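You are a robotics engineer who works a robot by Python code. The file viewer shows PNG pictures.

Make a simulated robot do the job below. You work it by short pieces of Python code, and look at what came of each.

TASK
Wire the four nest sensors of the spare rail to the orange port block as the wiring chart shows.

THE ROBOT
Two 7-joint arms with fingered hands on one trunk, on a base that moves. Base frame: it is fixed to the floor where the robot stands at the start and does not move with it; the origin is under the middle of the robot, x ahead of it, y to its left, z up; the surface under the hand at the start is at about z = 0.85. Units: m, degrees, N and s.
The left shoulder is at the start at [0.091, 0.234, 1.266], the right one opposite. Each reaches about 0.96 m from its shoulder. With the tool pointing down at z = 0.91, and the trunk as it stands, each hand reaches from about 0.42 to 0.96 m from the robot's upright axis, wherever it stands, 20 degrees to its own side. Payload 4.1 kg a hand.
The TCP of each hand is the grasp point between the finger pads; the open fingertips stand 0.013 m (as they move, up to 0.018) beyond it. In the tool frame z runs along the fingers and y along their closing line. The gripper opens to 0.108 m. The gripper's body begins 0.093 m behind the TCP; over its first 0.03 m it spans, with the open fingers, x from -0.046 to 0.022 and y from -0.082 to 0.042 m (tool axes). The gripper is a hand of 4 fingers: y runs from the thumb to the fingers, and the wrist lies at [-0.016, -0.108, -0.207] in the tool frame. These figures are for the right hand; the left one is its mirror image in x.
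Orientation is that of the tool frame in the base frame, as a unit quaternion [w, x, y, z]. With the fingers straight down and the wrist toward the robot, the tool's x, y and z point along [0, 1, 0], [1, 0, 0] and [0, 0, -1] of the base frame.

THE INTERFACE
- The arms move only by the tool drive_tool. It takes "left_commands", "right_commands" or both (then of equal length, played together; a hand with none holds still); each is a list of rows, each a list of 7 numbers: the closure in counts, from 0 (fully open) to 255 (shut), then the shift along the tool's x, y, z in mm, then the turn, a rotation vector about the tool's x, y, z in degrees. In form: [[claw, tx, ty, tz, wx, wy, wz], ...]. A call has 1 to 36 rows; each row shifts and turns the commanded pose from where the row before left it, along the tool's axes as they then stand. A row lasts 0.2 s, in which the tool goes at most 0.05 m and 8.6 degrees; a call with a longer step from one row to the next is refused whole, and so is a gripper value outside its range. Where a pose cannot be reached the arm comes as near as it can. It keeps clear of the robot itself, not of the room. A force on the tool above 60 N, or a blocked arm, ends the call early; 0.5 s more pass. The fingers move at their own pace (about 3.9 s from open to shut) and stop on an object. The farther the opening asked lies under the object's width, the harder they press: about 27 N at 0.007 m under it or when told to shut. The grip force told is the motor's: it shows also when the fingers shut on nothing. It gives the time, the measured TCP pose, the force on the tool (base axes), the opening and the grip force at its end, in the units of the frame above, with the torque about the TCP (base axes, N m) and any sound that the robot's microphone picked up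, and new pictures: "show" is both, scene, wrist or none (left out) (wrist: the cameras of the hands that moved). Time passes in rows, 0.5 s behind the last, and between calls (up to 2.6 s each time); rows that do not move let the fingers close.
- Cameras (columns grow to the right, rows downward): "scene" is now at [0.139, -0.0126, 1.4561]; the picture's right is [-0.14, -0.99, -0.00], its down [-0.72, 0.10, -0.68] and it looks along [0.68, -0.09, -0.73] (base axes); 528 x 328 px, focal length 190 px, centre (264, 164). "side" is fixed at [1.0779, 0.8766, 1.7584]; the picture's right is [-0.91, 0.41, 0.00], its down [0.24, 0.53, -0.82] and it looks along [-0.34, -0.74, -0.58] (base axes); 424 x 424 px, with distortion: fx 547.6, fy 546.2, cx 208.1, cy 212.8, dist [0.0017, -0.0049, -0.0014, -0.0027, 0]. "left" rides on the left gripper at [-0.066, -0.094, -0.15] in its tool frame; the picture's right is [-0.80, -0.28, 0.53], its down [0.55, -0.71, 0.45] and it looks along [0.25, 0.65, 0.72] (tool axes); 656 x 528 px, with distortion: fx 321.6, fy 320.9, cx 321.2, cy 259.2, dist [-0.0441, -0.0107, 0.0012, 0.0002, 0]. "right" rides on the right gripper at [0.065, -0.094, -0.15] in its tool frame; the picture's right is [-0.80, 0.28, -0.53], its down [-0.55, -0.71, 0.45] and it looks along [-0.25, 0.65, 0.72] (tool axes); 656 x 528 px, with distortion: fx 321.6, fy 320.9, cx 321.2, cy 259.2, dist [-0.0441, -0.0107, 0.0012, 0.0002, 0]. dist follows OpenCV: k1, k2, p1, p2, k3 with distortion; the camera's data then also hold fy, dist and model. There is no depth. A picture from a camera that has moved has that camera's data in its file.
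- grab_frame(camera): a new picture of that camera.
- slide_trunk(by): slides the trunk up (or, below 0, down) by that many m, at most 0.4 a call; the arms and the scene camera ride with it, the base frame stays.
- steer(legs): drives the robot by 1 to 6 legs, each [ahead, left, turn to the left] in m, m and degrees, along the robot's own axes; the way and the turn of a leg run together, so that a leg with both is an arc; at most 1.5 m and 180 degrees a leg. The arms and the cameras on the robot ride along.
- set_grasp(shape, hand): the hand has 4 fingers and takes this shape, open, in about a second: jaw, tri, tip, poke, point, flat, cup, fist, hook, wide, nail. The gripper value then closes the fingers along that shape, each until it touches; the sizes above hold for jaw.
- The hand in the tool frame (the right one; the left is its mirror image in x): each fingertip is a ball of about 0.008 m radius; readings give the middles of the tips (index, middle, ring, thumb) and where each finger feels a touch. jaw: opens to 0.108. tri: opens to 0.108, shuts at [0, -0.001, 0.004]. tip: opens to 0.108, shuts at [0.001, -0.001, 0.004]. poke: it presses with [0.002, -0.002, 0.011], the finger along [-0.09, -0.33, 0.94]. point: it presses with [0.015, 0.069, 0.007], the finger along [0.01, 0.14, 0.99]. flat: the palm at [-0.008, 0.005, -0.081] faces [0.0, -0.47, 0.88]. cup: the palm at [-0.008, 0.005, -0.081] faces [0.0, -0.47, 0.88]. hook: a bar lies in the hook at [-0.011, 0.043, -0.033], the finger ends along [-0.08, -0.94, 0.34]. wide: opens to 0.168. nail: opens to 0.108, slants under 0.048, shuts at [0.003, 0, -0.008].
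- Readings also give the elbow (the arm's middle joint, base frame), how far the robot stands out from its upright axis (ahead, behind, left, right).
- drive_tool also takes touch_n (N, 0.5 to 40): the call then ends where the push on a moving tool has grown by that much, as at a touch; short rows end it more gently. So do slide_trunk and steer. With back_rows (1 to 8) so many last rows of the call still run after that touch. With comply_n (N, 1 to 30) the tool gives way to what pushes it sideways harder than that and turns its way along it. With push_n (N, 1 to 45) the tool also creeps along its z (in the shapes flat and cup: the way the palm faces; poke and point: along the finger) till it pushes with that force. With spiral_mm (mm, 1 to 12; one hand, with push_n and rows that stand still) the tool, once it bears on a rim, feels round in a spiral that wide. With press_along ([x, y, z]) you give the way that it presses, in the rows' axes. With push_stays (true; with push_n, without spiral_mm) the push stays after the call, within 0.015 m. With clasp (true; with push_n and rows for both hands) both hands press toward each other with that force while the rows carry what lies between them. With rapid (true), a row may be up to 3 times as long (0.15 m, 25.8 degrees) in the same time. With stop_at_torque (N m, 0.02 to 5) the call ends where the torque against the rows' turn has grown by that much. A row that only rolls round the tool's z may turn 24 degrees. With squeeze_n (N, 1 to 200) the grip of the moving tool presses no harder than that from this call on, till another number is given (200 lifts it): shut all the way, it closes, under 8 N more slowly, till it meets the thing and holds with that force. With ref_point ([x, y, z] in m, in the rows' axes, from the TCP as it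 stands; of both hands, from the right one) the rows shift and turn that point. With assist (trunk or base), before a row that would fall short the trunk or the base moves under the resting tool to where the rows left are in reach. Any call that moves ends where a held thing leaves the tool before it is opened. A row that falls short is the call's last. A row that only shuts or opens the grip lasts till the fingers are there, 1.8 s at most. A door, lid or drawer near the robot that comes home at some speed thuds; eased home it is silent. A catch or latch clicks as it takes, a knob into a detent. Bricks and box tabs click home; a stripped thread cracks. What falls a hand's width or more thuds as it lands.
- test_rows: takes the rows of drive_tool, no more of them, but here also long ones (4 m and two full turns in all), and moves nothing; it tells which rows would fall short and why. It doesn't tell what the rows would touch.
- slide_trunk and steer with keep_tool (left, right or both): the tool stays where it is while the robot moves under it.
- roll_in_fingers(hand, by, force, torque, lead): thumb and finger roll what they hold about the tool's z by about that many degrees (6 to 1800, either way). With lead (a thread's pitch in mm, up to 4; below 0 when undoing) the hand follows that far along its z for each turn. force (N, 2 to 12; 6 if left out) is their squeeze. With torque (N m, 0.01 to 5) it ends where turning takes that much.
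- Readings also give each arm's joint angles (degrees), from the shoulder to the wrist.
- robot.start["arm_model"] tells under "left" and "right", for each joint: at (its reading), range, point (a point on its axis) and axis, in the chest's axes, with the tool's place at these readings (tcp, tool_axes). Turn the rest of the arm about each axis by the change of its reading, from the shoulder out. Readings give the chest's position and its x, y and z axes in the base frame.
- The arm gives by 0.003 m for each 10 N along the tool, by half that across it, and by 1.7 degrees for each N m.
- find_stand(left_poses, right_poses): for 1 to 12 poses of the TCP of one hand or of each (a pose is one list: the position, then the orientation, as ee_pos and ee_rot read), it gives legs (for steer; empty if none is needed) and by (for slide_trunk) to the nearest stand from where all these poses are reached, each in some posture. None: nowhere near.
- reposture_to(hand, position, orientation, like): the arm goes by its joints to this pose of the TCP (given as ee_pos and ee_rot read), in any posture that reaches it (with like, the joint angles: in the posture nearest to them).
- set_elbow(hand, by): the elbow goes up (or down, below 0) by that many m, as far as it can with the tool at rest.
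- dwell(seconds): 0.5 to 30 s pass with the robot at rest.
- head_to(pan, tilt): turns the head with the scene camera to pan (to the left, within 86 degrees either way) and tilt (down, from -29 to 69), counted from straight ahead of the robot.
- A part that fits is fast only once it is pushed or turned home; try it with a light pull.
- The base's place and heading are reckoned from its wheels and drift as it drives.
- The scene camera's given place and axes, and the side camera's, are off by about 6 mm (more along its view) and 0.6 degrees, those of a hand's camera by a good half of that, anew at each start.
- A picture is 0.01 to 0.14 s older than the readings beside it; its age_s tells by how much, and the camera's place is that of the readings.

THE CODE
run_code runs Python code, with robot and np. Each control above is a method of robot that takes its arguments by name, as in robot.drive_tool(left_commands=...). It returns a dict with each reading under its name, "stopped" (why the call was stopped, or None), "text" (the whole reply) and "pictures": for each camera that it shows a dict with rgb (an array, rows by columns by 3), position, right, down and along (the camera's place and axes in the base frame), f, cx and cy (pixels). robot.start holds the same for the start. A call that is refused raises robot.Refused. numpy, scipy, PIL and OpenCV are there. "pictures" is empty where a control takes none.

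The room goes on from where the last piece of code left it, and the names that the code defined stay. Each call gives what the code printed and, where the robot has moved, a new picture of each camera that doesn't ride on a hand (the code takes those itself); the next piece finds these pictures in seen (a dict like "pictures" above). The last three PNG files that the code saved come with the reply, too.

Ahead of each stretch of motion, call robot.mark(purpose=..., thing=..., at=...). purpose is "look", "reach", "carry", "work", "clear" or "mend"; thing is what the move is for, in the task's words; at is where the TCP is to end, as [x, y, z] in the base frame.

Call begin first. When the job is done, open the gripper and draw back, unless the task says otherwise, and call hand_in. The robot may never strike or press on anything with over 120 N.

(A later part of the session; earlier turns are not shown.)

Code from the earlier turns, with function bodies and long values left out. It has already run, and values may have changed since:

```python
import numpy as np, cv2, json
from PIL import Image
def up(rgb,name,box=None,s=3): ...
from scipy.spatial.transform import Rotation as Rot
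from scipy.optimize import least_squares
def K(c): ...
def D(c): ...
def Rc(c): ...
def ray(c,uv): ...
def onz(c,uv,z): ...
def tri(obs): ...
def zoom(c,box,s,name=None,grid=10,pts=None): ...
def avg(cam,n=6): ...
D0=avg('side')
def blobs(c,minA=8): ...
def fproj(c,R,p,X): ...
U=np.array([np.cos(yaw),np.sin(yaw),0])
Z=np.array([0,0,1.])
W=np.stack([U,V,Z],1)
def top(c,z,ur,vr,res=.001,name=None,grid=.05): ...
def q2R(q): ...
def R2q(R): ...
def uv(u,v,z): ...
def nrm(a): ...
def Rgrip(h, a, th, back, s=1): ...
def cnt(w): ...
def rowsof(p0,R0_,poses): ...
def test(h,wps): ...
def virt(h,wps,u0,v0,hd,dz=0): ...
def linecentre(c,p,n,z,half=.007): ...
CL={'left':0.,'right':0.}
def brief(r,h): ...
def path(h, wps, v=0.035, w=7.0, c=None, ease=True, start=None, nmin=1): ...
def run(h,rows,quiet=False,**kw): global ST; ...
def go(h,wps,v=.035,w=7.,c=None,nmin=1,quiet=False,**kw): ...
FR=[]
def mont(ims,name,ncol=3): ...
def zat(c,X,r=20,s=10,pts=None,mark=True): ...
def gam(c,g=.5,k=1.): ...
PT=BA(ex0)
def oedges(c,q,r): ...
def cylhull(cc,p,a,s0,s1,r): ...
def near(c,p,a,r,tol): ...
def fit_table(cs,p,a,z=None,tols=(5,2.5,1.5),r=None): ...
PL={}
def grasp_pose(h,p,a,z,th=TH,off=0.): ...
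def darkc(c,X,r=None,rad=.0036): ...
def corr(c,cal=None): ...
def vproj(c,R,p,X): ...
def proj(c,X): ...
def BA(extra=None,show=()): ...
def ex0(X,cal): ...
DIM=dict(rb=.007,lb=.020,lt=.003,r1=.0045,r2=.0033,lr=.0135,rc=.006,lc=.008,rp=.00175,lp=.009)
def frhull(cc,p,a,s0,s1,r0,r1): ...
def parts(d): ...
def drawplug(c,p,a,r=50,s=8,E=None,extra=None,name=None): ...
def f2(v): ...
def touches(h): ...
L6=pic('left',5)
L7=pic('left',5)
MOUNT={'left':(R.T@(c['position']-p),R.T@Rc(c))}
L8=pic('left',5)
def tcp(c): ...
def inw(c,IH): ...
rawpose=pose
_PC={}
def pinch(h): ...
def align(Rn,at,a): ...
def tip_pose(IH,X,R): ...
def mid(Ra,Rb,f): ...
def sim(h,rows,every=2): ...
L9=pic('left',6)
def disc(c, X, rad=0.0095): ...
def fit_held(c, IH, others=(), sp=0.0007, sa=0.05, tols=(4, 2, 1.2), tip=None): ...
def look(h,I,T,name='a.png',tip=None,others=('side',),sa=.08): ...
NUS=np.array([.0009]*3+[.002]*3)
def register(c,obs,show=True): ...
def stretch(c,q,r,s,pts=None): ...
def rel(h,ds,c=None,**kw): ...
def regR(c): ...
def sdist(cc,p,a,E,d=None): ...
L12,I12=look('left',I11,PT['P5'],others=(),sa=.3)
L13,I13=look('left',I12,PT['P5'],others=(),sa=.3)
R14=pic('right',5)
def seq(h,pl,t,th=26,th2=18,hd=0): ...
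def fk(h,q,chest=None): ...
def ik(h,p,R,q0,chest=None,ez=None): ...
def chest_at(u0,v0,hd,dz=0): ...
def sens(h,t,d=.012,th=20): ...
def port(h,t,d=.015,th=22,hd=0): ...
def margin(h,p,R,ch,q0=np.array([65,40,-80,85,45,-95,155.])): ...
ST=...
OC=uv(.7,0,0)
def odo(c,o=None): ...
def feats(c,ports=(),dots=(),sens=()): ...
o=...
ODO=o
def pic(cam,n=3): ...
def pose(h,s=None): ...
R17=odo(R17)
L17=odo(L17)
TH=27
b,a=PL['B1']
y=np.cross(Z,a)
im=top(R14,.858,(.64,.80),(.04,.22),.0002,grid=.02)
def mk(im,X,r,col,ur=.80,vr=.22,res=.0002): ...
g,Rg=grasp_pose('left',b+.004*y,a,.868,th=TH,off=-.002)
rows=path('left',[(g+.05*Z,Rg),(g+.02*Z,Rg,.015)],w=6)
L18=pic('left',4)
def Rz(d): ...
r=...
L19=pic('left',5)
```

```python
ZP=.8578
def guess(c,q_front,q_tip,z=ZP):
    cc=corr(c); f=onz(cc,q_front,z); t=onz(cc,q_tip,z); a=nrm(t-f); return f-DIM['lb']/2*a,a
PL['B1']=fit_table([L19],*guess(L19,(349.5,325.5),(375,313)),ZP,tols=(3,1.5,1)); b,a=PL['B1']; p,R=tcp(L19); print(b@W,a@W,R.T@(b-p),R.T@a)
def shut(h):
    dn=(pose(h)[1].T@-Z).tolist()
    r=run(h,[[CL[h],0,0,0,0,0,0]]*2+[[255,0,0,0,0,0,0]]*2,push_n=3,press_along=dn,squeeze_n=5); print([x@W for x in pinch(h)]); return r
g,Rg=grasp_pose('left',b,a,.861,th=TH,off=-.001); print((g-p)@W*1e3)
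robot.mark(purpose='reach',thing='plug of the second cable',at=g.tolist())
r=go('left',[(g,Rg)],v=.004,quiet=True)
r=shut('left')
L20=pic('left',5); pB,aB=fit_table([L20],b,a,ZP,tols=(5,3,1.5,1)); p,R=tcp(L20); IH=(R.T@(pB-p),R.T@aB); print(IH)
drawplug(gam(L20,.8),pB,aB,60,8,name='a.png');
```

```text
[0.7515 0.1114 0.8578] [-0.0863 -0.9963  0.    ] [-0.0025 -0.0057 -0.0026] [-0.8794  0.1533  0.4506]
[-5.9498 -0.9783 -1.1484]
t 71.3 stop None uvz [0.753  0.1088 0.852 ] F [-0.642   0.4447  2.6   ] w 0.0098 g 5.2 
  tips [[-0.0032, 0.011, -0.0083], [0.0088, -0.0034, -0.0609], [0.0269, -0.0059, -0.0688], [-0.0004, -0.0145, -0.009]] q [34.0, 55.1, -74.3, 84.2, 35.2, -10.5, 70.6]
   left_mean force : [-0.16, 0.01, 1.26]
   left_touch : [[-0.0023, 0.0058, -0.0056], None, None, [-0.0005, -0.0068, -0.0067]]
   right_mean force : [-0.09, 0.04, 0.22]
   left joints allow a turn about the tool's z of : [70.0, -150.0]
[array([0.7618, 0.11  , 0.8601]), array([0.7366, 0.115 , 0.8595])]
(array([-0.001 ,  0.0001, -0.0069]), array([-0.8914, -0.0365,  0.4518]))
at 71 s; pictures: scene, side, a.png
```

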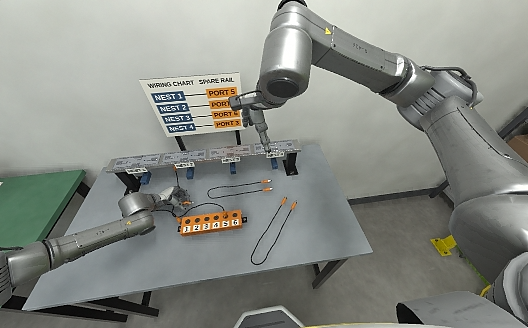

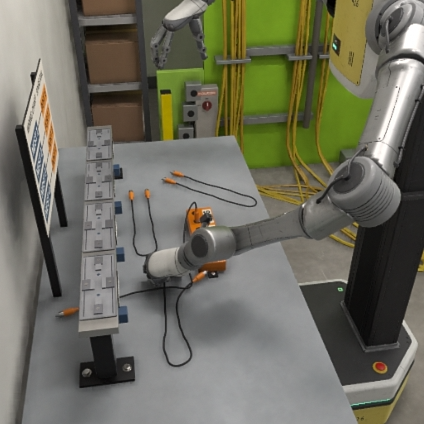

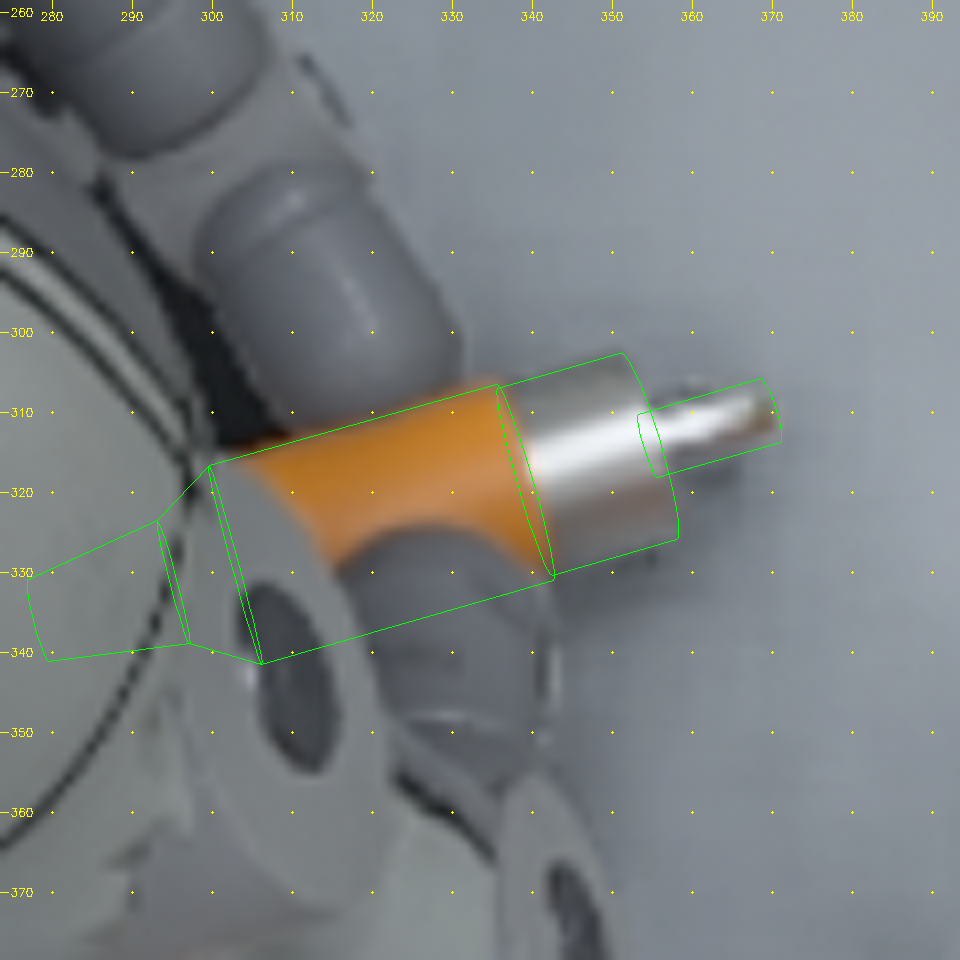

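```python
robot.mark(purpose='carry',thing='plug of the second cable to nest 2',at=(PT['N2']-.035*U).tolist())
r=rel('left',[(0,0,5),(0,0,8),(0,0,7)],squeeze_n=8)
L21,I21=look('left',IH,PT['N2'],others=(),sa=.1)
```

```text
t 72.3 stop None uvz [0.7514 0.1072 0.8704] F [ 0.1009 -1.1135 -0.6   ] w 0.0089 g 8.1 
  tips [[-0.0028, 0.0115, -0.0077], [0.009, -0.0032, -0.0628], [0.0264, -0.0048, -0.0698], [-0.0009, -0.0129, -0.0094]] q [34.4, 57.2, -73.6, 87.9, 35.1, -12.6, 71.5]
   left_touch : [[-0.002, 0.0061, -0.0057], None, None, [-0.0007, -0.0067, -0.0065]]
   left joints allow a turn about the tool's z of : [80.0, -160.0]
I (array([-0.0008, -0.0005, -0.0066]), array([-0.895 , -0.0257,  0.4453])) 
 tip-T [-96.9 -12.6 -43.2] axis [-0.1117 -0.9937  0.0084]
at 73 s; pictures: scene, side, a.png
```

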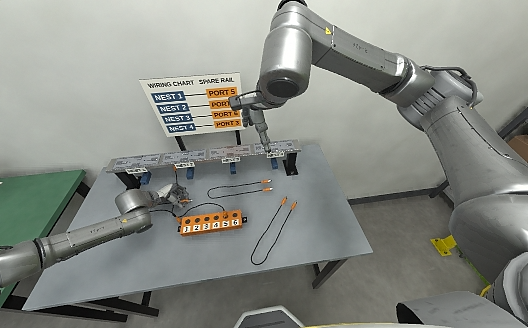

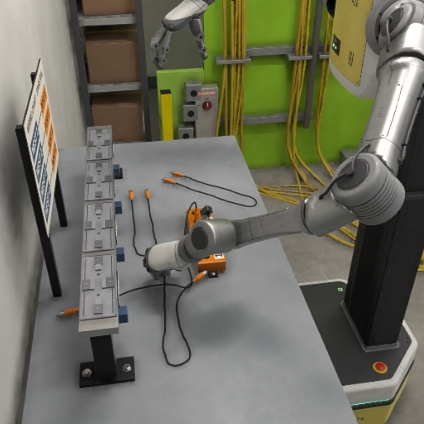

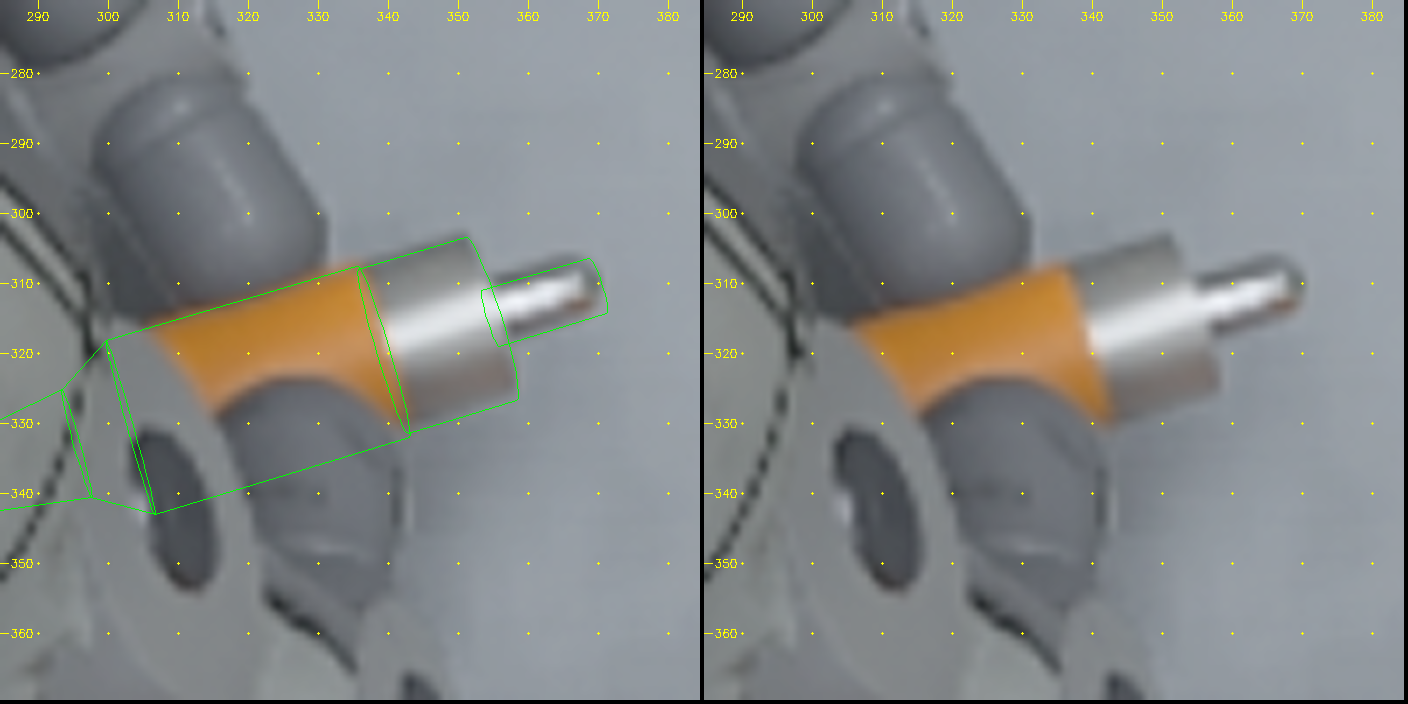

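```python
p,R=pose('left'); b,a=inw(L21,(np.array([.0005,.0013,-.0036]),I21[1])); a=nrm(a*[1,1,0])
TH=21
g,Rg=grasp_pose('left',b,a,.864,th=TH,off=0)
robot.mark(purpose='mend',thing='plug of the second cable',at=g.tolist())
r=go('left',[(g+.002*Z,Rg,.006),(g-.005*Z,Rg,.0015)],touch_n=2.5); print([x@W for x in pinch('left')])
dn=(pose('left')[1].T@-Z).tolist()
r=run('left',[[cnt(.022),0,0,0,0,0,0]]*2)
r=run('left',[[cnt(.022),0,0,0,0,0,0]]*3,push_n=3.5,press_along=dn); print([x@W for x in pinch('left')])
L22=pic('left',5); pB,aB=fit_table([L22],b*[1,1,0]+ZP*Z,a,ZP,tols=(6,3,1.5,1)); p,R=tcp(L22); print(R.T@(pB-p),R.T@aB)
drawplug(gam(L22,.8),pB,aB,60,8,name='a.png');
```

```text
t 75.0 stop None uvz [0.7543 0.1086 0.8519] F [1.0764 0.6095 1.9   ] w 0.0081 g 8.4 
  tips [[-0.0028, 0.0115, -0.0077], [0.009, -0.0032, -0.0628], [0.0264, -0.0048, -0.0698], [-0.0009, -0.0129, -0.0094]] q [33.7, 54.6, -72.8, 86.0, 30.6, -17.0, 70.2]
   left_touch : [[-0.0029, 0.0059, -0.0062], None, None, [-0.0013, -0.0071, -0.0069]]
   left joints allow a turn about the tool's z of : [80.0, -150.0]
[array([0.7644, 0.1095, 0.8598]), array([0.7404, 0.1145, 0.8607])]
t 76.7 stop None uvz [0.753  0.1096 0.8512] F [-0.3158  0.0163  1.1   ] w 0.0205 g 0.1 
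  tips [[-0.0021, 0.0166, -0.0078], [0.0102, -0.0039, -0.0552], [0.027, -0.0077, -0.0626], [-0.0005, -0.0173, -0.0101]] q [33.7, 54.5, -72.8, 85.8, 30.6, -16.9, 70.2]
   left_mean force : [0.17, 0.18, 1.19]
   right_mean force : [-0.02, -0.06, -0.07]
   left joints allow a turn about the tool's z of : [80.0, -150.0]
t 77.7 stop None uvz [0.7531 0.1094 0.851 ] F [-0.7605 -0.6258  3.3   ] w 0.0228 g 0.1 
  tips [[-0.002, 0.0193, -0.0085], [0.0086, -0.0037, -0.0504], [0.027, -0.0069, -0.0603], [0.0004, -0.0183, -0.0089]] q [33.7, 54.4, -72.8, 85.6, 30.6, -16.7, 70.0]
   left_mean force : [-0.35, 0.01, 1.99]
   left_touch : [[0.0026, 0.0149, -0.0017], None, None, [0.0057, -0.0127, -0.0015]]
   right_mean force : [0.15, 0.07, -0.22]
   left joints allow a turn about the tool's z of : [80.0, -150.0]
[array([0.7737, 0.1085, 0.8583]), array([0.7366, 0.115 , 0.8578])]
[-0.0016 -0.0015 -0.0081] [-0.9337  0.0048  0.3579]
at 78 s; pictures: scene, side, a.png
```

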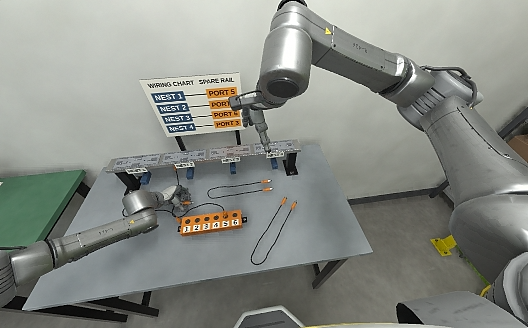

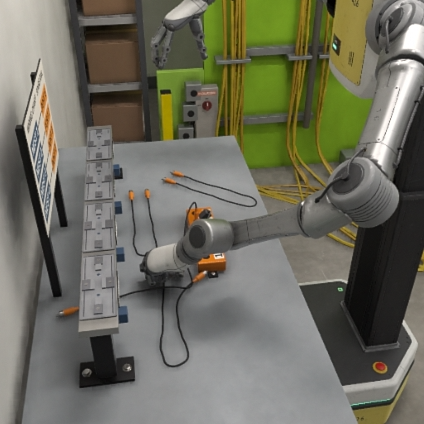

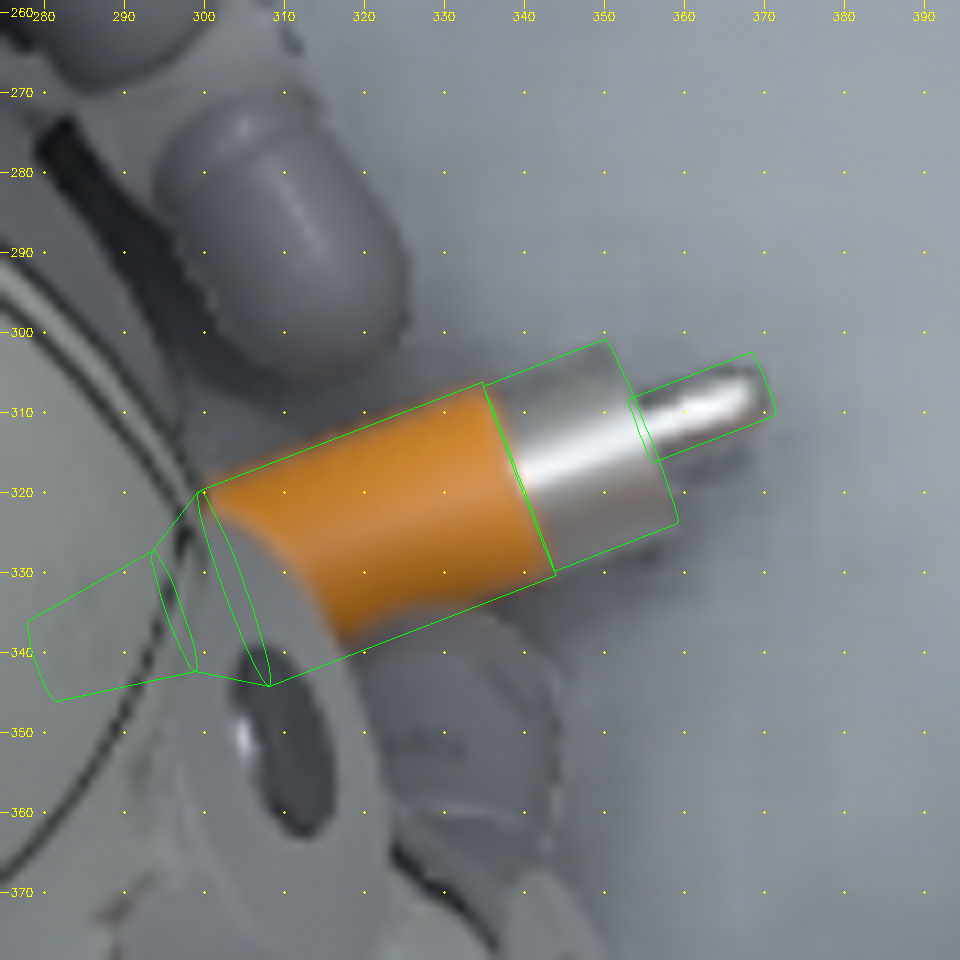

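```python
r=run('left',[[255,0,0,0,0,0,0]]*2,push_n=3.5,press_along=dn,squeeze_n=5)
L23=pic('left',5); pB,aB=fit_table([L23],pB,aB,.857,tols=(6,3,1.5,1)); p,R=tcp(L23); IH=(R.T@(pB-p),R.T@aB); print(IH)
r=rel('left',[(0,0,5),(0,0,8),(0,0,7)],squeeze_n=8)
L24,I24=look('left',IH,PT['N2'],others=(),sa=.1)
```

```text
t 79.2 stop None uvz [0.7536 0.1093 0.8492] F [-1.1773  0.504   2.1   ] w 0.0118 g 3.5 
  tips [[-0.0028, 0.0133, -0.0079], [0.0087, -0.0045, -0.0567], [0.0273, -0.007, -0.066], [-0.0006, -0.013, -0.0092]] q [33.7, 54.4, -72.7, 85.6, 30.5, -16.8, 70.1]
   left_mean force : [0.25, -0.12, 2.07]
   left_touch : [[-0.0004, 0.007, -0.005], None, None, [-0.0003, -0.0064, -0.0065]]
   right_mean force : [-0.16, 0.08, 0.03]
   left joints allow a turn about the tool's z of : [80.0, -150.0]
(array([-0.0019,  0.0009, -0.0077]), array([-0.9331, -0.0385,  0.3576]))
t 80.3 stop None uvz [0.7535 0.1083 0.8688] F [-0.1393 -0.2461 -0.3   ] w 0.0094 g 4.0 
  tips [[-0.0011, 0.0124, -0.0074], [0.0094, -0.0037, -0.0588], [0.0271, -0.0061, -0.0668], [-0.001, -0.0146, -0.0089]] q [34.4, 56.3, -72.5, 88.9, 31.1, -18.6, 70.7]
   left_touch : [[-0.0026, 0.0069, -0.0054], None, None, [-0.0008, -0.0068, -0.0067]]
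   left joints allow a turn about the tool's z of : [80.0, -160.0]
I (array([-0.0016,  0.0004, -0.0074]), array([-0.9381, -0.0052,  0.3464])) 
 tip-T [-91.9 -13.1 -44.2] axis [-0.1138 -0.9934  0.014 ]
at 80 s; pictures: scene, side, a.png
```

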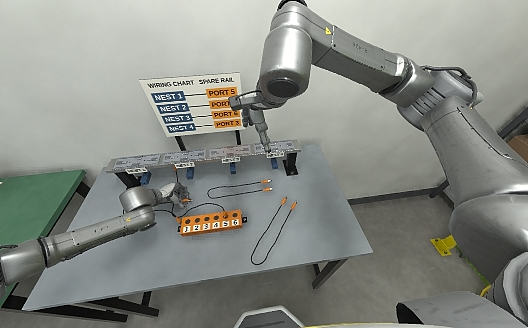

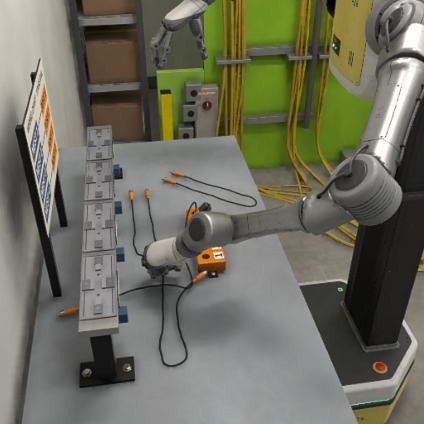

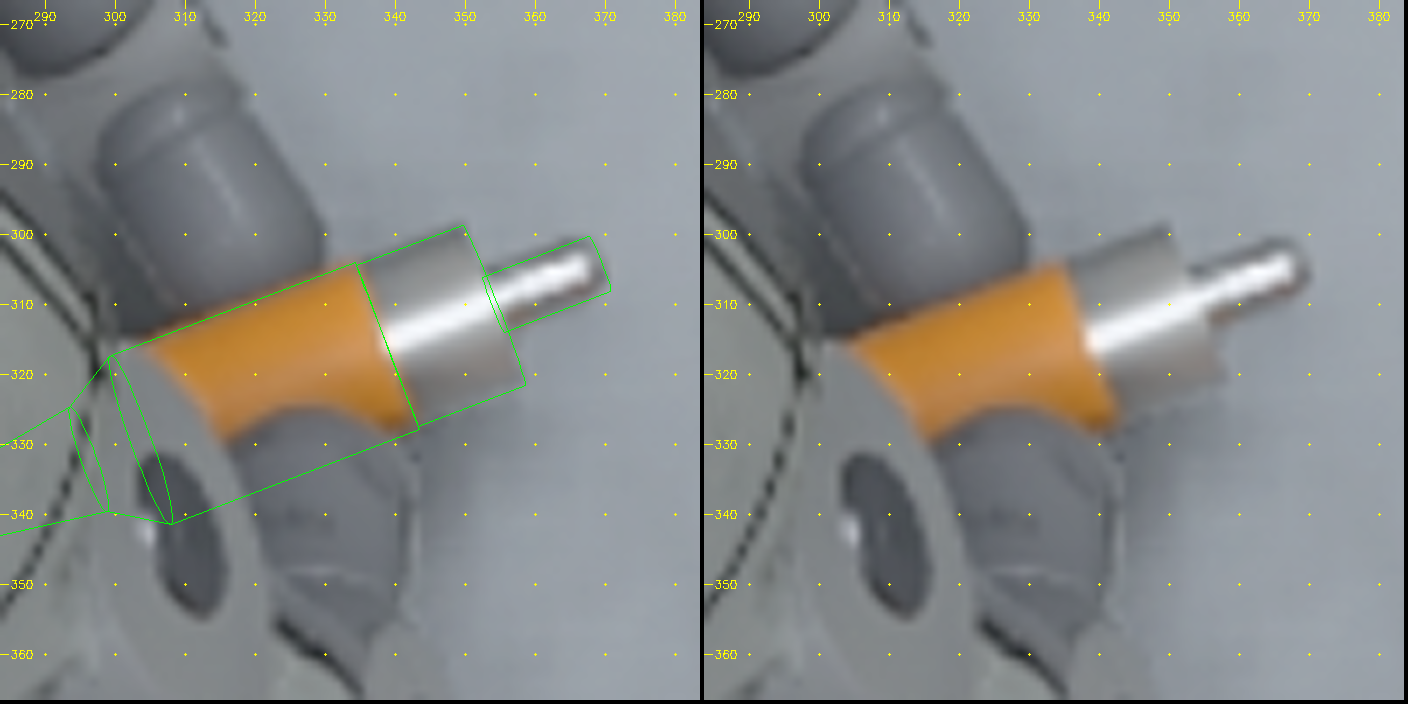

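```python
def sety(h,I,y):
    o=MOUNT[h][0]; d=I[0]-o; return (o+d*(y-o[1])/d[1],I[1])
I24=sety('left',I24,.0013); print(I24)
p,R=pose('left'); Rn=align(Rgrip('left',U,TH,Z),I24[1],U); e,_=tip_pose(I24,PT['N2']-.016*U,Rn)
rows=path('left',[(uv(.765,.10,.903),mid(R,Rn,.5)),(e,Rn)],v=.02,w=6.5)
t=robot.test_rows(left_commands=rows)['text'].split('\n')[0]; sim('left',rows,4)
if t.startswith('every'):
    r=run('left',rows)
    L25,I25=look('left',I24,PT['N2'],others=('side','right'),sa=.1)
    zoom(L25,(0,0,656,528),2,'b.png',grid=50)
```

```text
(array([-0.001 ,  0.0013, -0.006 ]), array([-0.9381, -0.0052,  0.3464]))
0 tcp [0.755 0.108 0.87 ] cam [0.663 0.106 1.035] wrist [0.652 0.203 1.058]
4 tcp [0.761 0.103 0.889] cam [0.68  0.061 1.054] wrist [0.628 0.144 1.077]
8 tcp [0.77  0.099 0.904] cam [0.716 0.025 1.069] wrist [0.633 0.077 1.093]
12 tcp [0.788 0.096 0.91 ] cam [0.772 0.005 1.075] wrist [0.675 0.016 1.099]
15 tcp [0.8   0.093 0.914] cam [0.81  0.001 1.078] wrist [ 0.714 -0.015  1.103]
every row is in reach
t 84.5 stop stopped in row 16 (left hand): the held thing left the tool; the commanded pose is now the measured one uvz [0.7985 0.0938 0.9157] F [ 0.685  -0.2253  0.6   ] w 0.0052 g 0.0 
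  tips [[-0.0031, 0.0094, -0.0076], [0.0092, -0.004, -0.0522], [0.0264, -0.0078, -0.0631], [-0.0016, -0.0102, -0.0098]] q [30.1, 18.5, -40.4, 78.5, -7.3, -100.5, 134.4]
   left joints allow a turn about the tool's z of : [360.0, -80.0]
   stopped in row 16 (left hand) : the held thing left the tool; the commanded pose is now the measured one
Traceback (most recent call last):
  File "code28", line 8, in look
    c=pic(h,5); I2=fit_held(c,I,tip=tip,sa=sa); pp=inw(c,I2); tp=pp[0]+LT*pp[1]
                   ~~~~~~~~^^^^^^^^^^^^^^^^^^^
  File "code27", line 10, in fit_held
    views=[(corr(k),near(k,p,a,k['f']*.03/((p-k['position'])@k['along'])+5,tol)) for k in (c,)+tuple(others)]
                    ~~~~^^^^^^^^^^^^^^^^^^^^^^^^^^^^^^^^^^^^^^^^^^^^^^^^^^^^^^^
  File "code11", line 38, in near
    cc=corr(c); E=oedges(c,proj(cc,p)[0],r); return E[np.abs(sdist(cc,p,a,E))<tol]
                  ~~~~~~^^^^^^^^^^^^^^^^^^^
  File "code11", line 15, in oedges
    E=np.concatenate([k[:,0] for k in cs if len(k)>20]).astype(float)
      ~~~~~~~~~~~~~~^^^^^^^^^^^^^^^^^^^^^^^^^^^^^^^^^^^
ValueError: need at least one array to concatenate
at 86 s; pictures: scene, side
```

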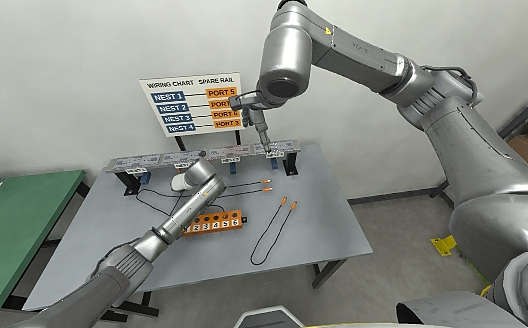

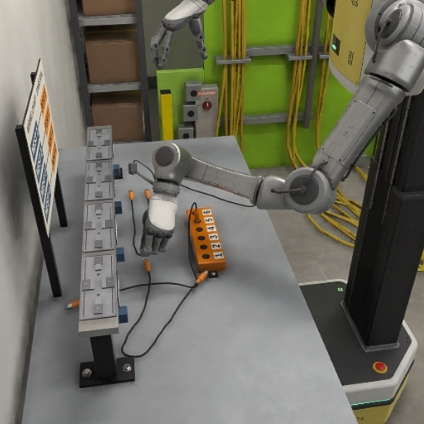

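```python
print(r['text'][-700:])
L25=pic('left',5);R25=pic('right',5);D25=pic('side',5);S25=pic('scene',5)
zoom(L25,(0,0,656,528),2,'a.png',grid=50,pts=proj(corr(L25),PT['N2']))
mont([top(c,.854,(.58,1.06),(-.1,.46),.0008) for c in (R25,D25,L25,S25)],'b.png',2)
```

```text
shape: jaw
right_fingertips: [[0.0093, 0.0615, 0.0045], [-0.0104, 0.0628, 0.0049], [-0.0285, 0.0623, 0.0], [-0.0071, -0.061, 0.0022]]
right_joint angles: [75.8, 44.5, -46.2, 116.9, -118.8, 96.7, -117.1]
right_elbow: [0.3845, -0.7063, 1.3998]
left joints allow a turn about the tool's z of: [360.0, -80.0]
trunk travel left (down, up): [-0.906, 0.034]
robot x, y, heading: [0.0711, -0.2007, -15.5]
stands out: [0.699, 0.289, 0.406, 0.478]
chest position: [0.078, -0.2023, 1.3988]
chest axes: [[0.9637, -0.267, -0.0044], [0.267, 0.9637, 0.0001], [0.0042, -0.0012, 1.0]]
head pan, tilt: [-8.0, 46.6]
stopped in row 16 (left hand): the held thing left the tool; the commanded pose is now the measured one
at 86 s; pictures: a.png, b.png
```

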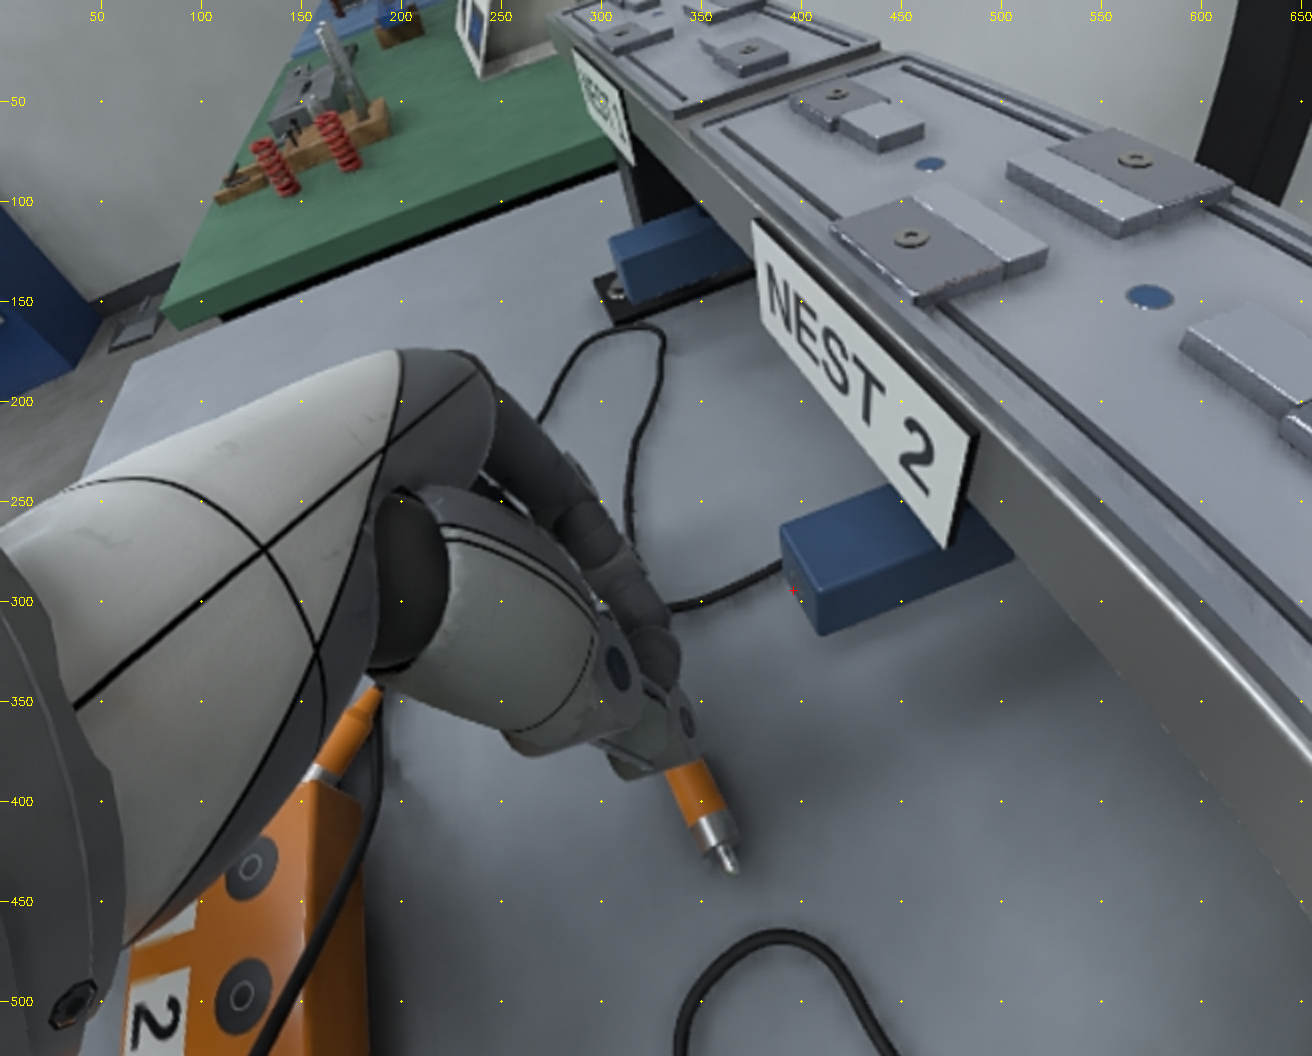

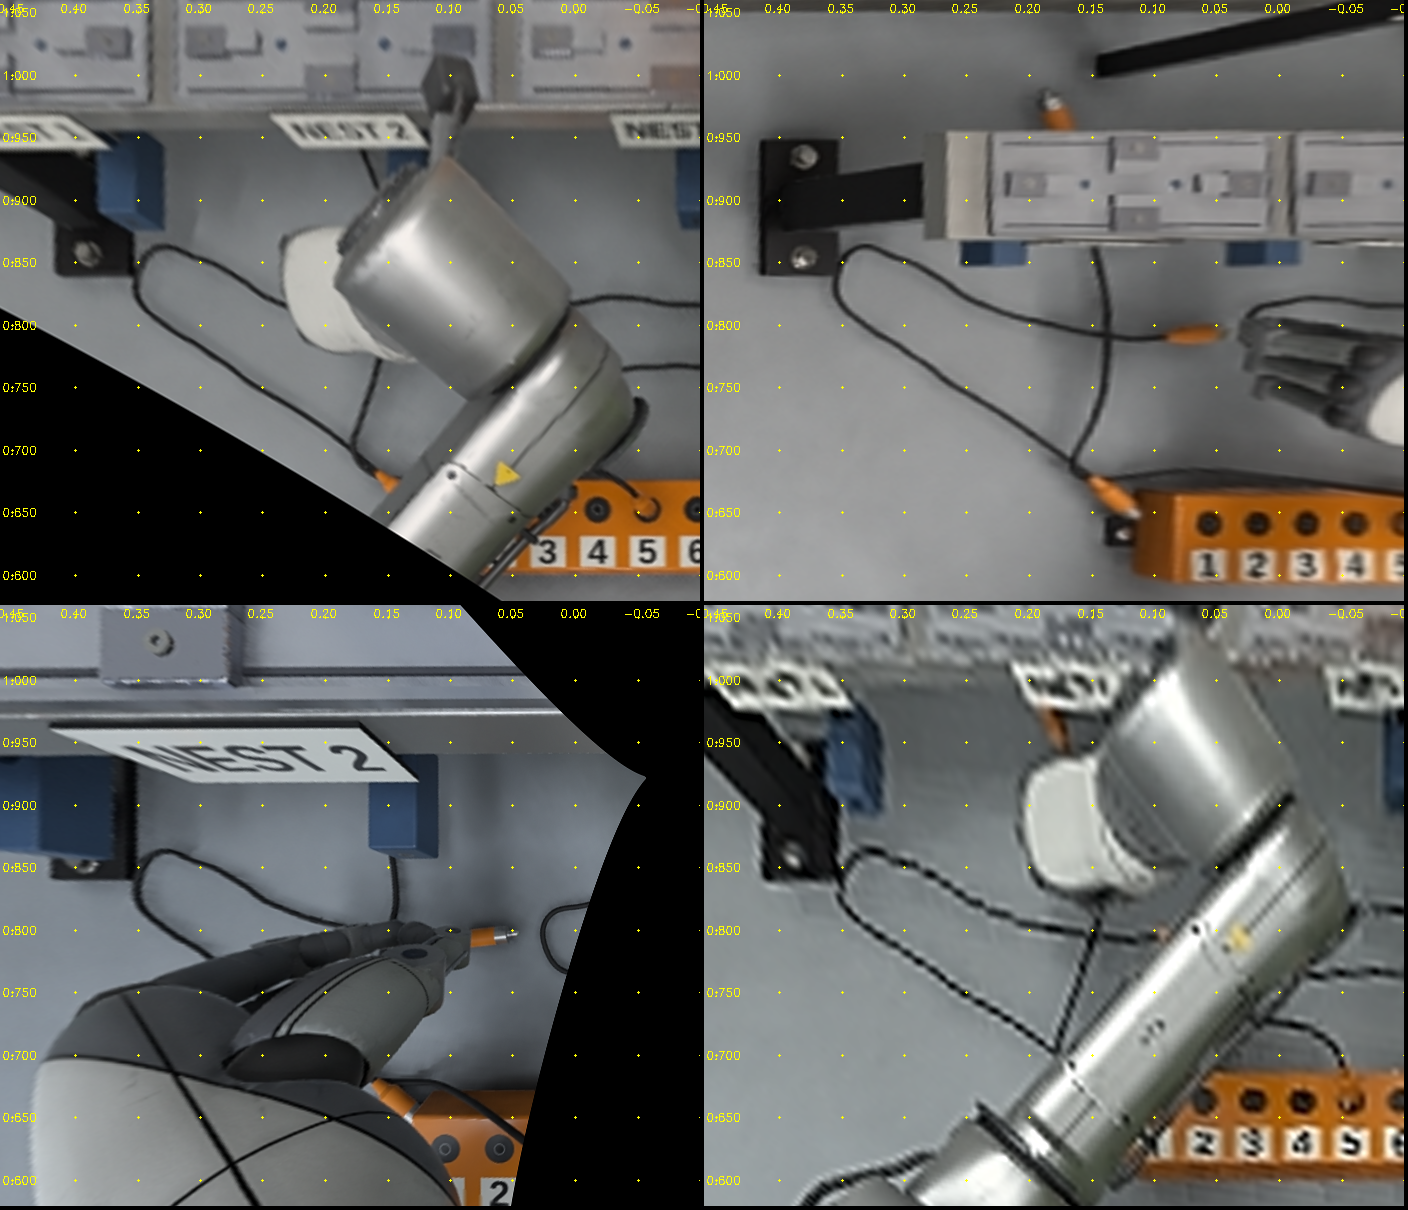

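```python
mont([zoom(gam(c,.7),(285,265,380,365),4.7,grid=10) for c in (L6,L8,L12,L20,L23,L24)],'a.png',3)
for c in (L6,L7,L8,L9,L12,L13,L20,L21,L23,L24):
    s=c['st']; print(s['left_width'],s['left_grip_force'],s['left_fingertips'][0],s['left_fingertips'][3],s['left_touch'][0],s['left_touch'][3],s['left_fingertips'][1][2],round(tcp(c)[0][2],4))
```

```text
0.0118 5.3 [-0.0029, 0.0127, -0.0085] [-0.0011, -0.0125, -0.0092] [-0.0028, 0.008, -0.0063] [0.0002, -0.0073, -0.0077] -0.0602 0.8497
0.0123 2.8 [-0.0024, 0.0134, -0.008] [-0.0017, -0.0147, -0.0091] [-0.0033, 0.0065, -0.0084] [-0.0011, -0.0062, -0.009] -0.0582 0.8717
0.0113 5.4 [-0.0031, 0.0124, -0.0072] [-0.0008, -0.0127, -0.0094] [-0.0028, 0.0074, -0.0076] [-0.001, -0.0064, -0.0087] -0.0609 0.8756
0.0114 5.3 [-0.0031, 0.0124, -0.0072] [-0.0008, -0.0127, -0.0094] [-0.003, 0.0074, -0.0084] [-0.001, -0.0058, -0.009] -0.0631 0.9466
0.0083 11.5 [-0.0034, 0.0118, -0.0074] [-0.0017, -0.0114, -0.0096] [-0.0041, 0.007, -0.0068] [-0.0013, -0.006, -0.0077] -0.0631 0.9079
0.0084 17.7 [-0.003, 0.0125, -0.0079] [-0.0017, -0.0114, -0.0096] [-0.003, 0.0077, -0.0077] [-0.0016, -0.0058, -0.0087] -0.0631 0.9001
0.0098 5.2 [-0.0032, 0.011, -0.0083] [-0.0004, -0.0145, -0.009] [-0.0023, 0.0058, -0.0056] [-0.0005, -0.0068, -0.0067] -0.0609 0.8512
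0.0089 8.1 [-0.0028, 0.0115, -0.0077] [-0.0009, -0.0129, -0.0094] [-0.002, 0.0061, -0.0057] [-0.0007, -0.0067, -0.0065] -0.0628 0.8704
0.0118 3.5 [-0.0028, 0.0133, -0.0079] [-0.0006, -0.013, -0.0092] [-0.0004, 0.007, -0.005] [-0.0003, -0.0064, -0.0065] -0.0567 0.8492
0.0094 4.0 [-0.0011, 0.0124, -0.0074] [-0.001, -0.0146, -0.0089] [-0.0026, 0.0069, -0.0054] [-0.0008, -0.0068, -0.0067] -0.0588 0.868
at 86 s; pictures: a.png
```

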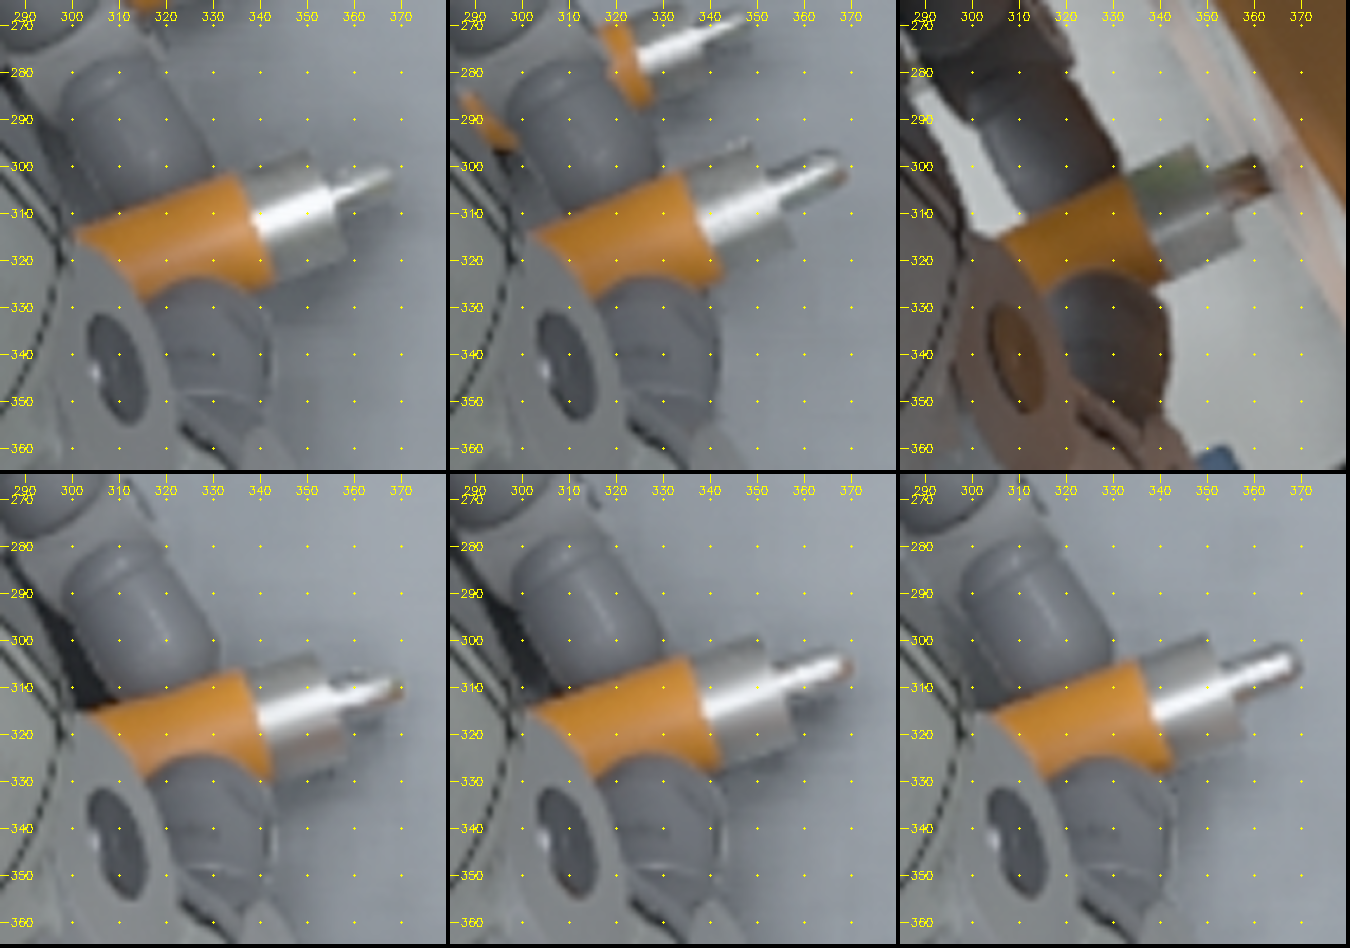

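```python
register(L25,feats(L25,('P1','P2'),('d2a','d2b')))
PL['B1']=fit_table([L25,D25],*guess(L25,(353.5,409),(366,435),.857),.857,tols=(4,2,1.2)); b,a=PL['B1']; print(b@W,a@W)
mont([drawplug(gam(L25,.8),b,a,50,6),zat(gam(L25,.6),PT['N2'],30,10)],'a.png')
for th in (0,5,10):
    g,Rg=grasp_pose('left',b,a,.86,th=th); e,Rn=sens('left','N2',.045,th); e2,_=sens('left','N2',.012,th)
    print(th,test('left',[(g+.04*Z,Rg),(g,Rg),(g+.02*Z,Rg),(e,Rn),(e2,Rn)])['text'].split('\n')[0])
    for pp in (e,e2): m,q=margin('left',pp,Rn,None); print('   ',round(m),np.round(q), np.round(ik('left',pp,Rn,np.array(ST['left_joint angles']),None,ST['left_elbow'][2])[0]))
```

```text
reg left [-1.1 -2.4  0.2] [-0.03 -0.07  0.  ] [[-0.1, 0.0], [0.1, 0.0], [0.1, -0.3], [-0.1, 0.2]]
[0.7934 0.0704 0.857 ] [ 0.1193 -0.9929  0.    ]
0 every row is in reach
    20 [ 61.  33. -87.  75.  54. -95. 151.] [  37.    1.  -12.   58.  -25. -102.  105.]
    21 [ 61.  29. -84.  64.  53. -94. 144.] [ 43.   2. -13.  47. -21. -98. 108.]
5 every row is in reach
    18 [ 56.  34. -81.  78.  45. -97. 153.] [  35.   10.  -27.   65.  -10. -105.  116.]
    22 [ 60.  31. -84.  69.  48. -93. 150.] [ 39.   2. -12.  52. -25. -96. 109.]
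10 every row is in reach
    16 [ 50.  34. -74.  80.  35. -99. 153.] [  33.   13.  -33.   70.   -8. -103.  123.]
    20 [ 54.  31. -76.  71.  37. -95. 151.] [ 36.   1. -12.  57. -27. -94. 111.]
at 86 s; pictures: scene, side, a.png
```

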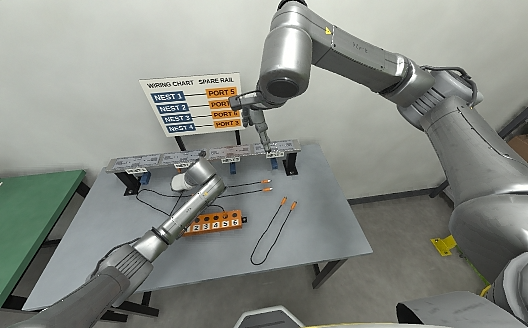

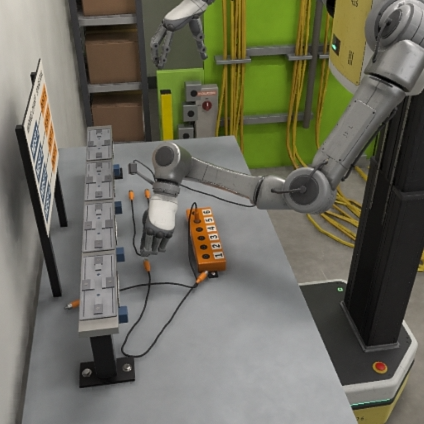

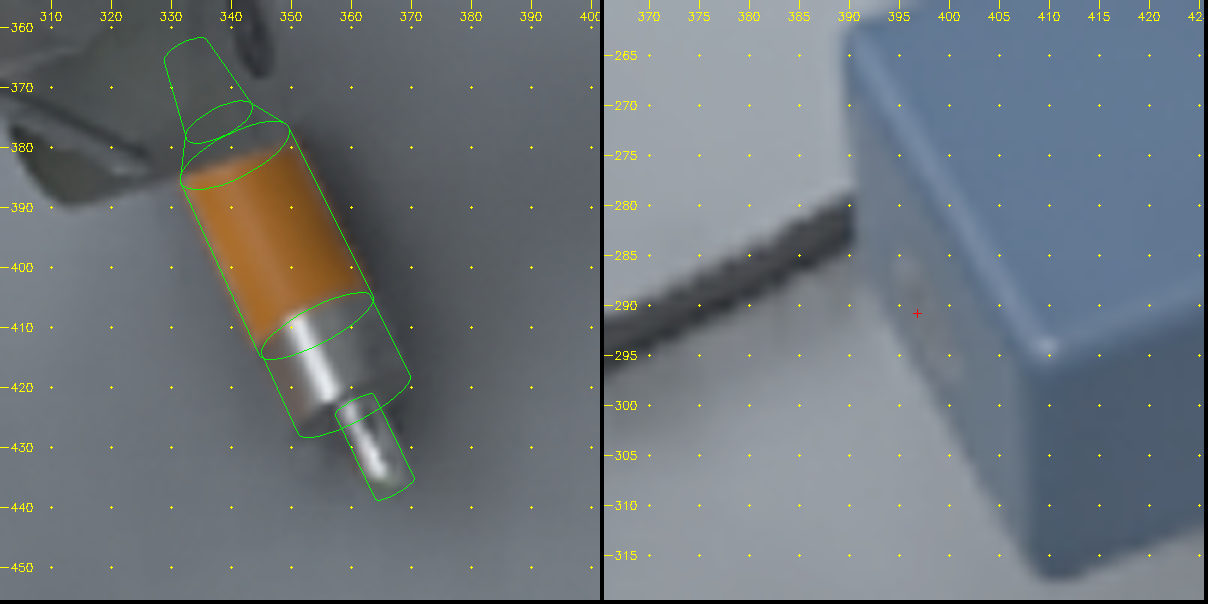

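```python
TH=4
ah=Rz(-5)@a
g,Rg=grasp_pose('left',b,ah,.859,th=TH,off=0)
robot.mark(purpose='mend',thing='plug of the second cable',at=g.tolist())
p,R=pose('left')
rows=path('left',[(g+uv(-.02,.003,.04),mid(R,Rg,.85)),(g+uv(-.004,0,.019),Rg,.012)],c=cnt(.025)); sim('left',rows,4)
r=run('left',rows); print([x@W for x in pinch('left')])
L26=pic('left',5); register(L26,feats(L26,('P1','P2','P3')))
b,a=PL['B1']=fit_table([L26],b,a,.857,tols=(6,3,1.5,1)); p,R=tcp(L26); print(b@W,R.T@(b-p),R.T@a)
drawplug(gam(L26,.8),b,a,70,7,name='a.png'); zoom(L26,(0,0,656,528),2,'b.png',grid=50);
```

```text
0 tcp [0.798 0.092 0.915] cam [ 0.804 -0.002  1.078] wrist [ 0.707 -0.013  1.103]
4 tcp [0.789 0.086 0.906] cam [ 0.762 -0.014  1.064] wrist [0.671 0.016 1.096]
8 tcp [0.78  0.079 0.898] cam [ 0.72  -0.01   1.052] wrist [0.653 0.053 1.093]
12 tcp [0.779 0.073 0.883] cam [0.695 0.006 1.038] wrist [0.663 0.088 1.086]
14 tcp [0.789 0.071 0.87 ] cam [0.699 0.013 1.025] wrist [0.68  0.098 1.075]
every row is in reach
t 89.3 stop None uvz [0.7893 0.0723 0.869 ] F [-0.995   0.9696  0.2   ] w 0.0264 g 0.2 
  tips [[-0.0014, 0.0208, -0.0068], [0.0084, -0.0035, -0.0505], [0.0275, -0.007, -0.0604], [-0.0003, -0.0209, -0.0089]] q [33.1, 43.4, -62.6, 88.2, 16.6, -48.7, 71.5]
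   left joints allow a turn about the tool's z of : [40.0, -130.0]
[array([0.808 , 0.0737, 0.8756]), array([0.7663, 0.0735, 0.8775])]
Traceback (most recent call last):
  File "code53", line 9, in <module>
    L26=pic('left',5); register(L26,feats(L26,('P1','P2','P3')))
                       ~~~~~~~~^^^^^^^^^^^^^^^^^^^^^^^^^^^^^^^^^
  File "code29", line 7, in register
    c['nu']=least_squares(f,np.zeros(6),x_scale=.001,loss='soft_l1',f_scale=2).x
            ~~~~~~~~~~~~~^^^^^^^^^^^^^^^^^^^^^^^^^^^^^^^^^^^^^^^^^^^^^^^^^^^^^
  File "code29", line 6, in f
    e=CAL[c['cam']]+n; return np.concatenate([((vproj(c,R@cv2.Rodrigues(e[3:])[0],c['position']+R@e[:3],X)-q)/s).ravel(),n/NUS/c.get('nus',1)])
                                                ~~~~~^^^^^^^^^^^^^^^^^^^^^^^^^^^^^^^^^^^^^^^^^^^^^^^^^^^^^
  File "code14", line 7, in vproj
    Y=(X-p)@R; x,y=Y[:,0]/Y[:,2],Y[:,1]/Y[:,2]; k=D(c); r2=x*x+y*y; g=1+k[0]*r2+k[1]*r2*r2
       ~^~
ValueError: operands could not be broadcast together with shapes (0,) (3,)
at 92 s; pictures: scene, side
```

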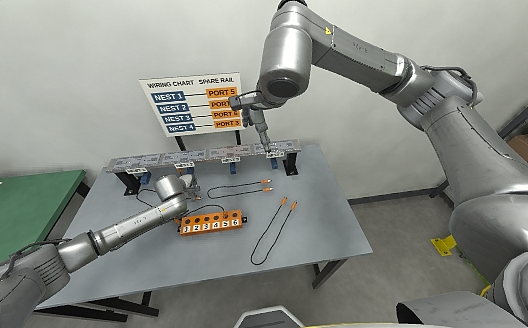

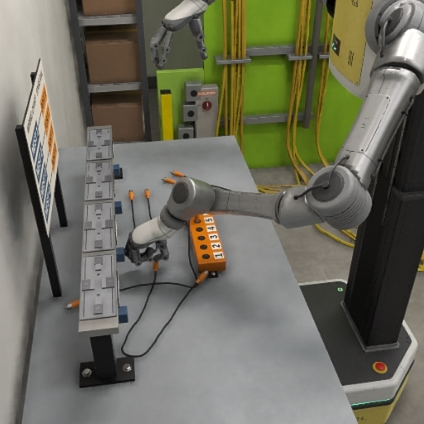

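```python
b,a=PL['B1']=fit_table([L26],b,a,.857,tols=(6,3,1.5,1)); p,R=tcp(L26); print(b@W,R.T@(b-p),R.T@a)
drawplug(gam(L26,.8),b,a,70,7,name='a.png'); zoom(L26,(0,0,656,528),2,'b.png',grid=50,pts=proj(corr(L26),np.array([PT['N2'],PT['N3']])));
```

```text
[0.7752 0.0595 0.857 ] [-0.0129 -0.0126  0.0126] [-0.9819 -0.1769  0.0681]
at 92 s; pictures: a.png, b.png
```

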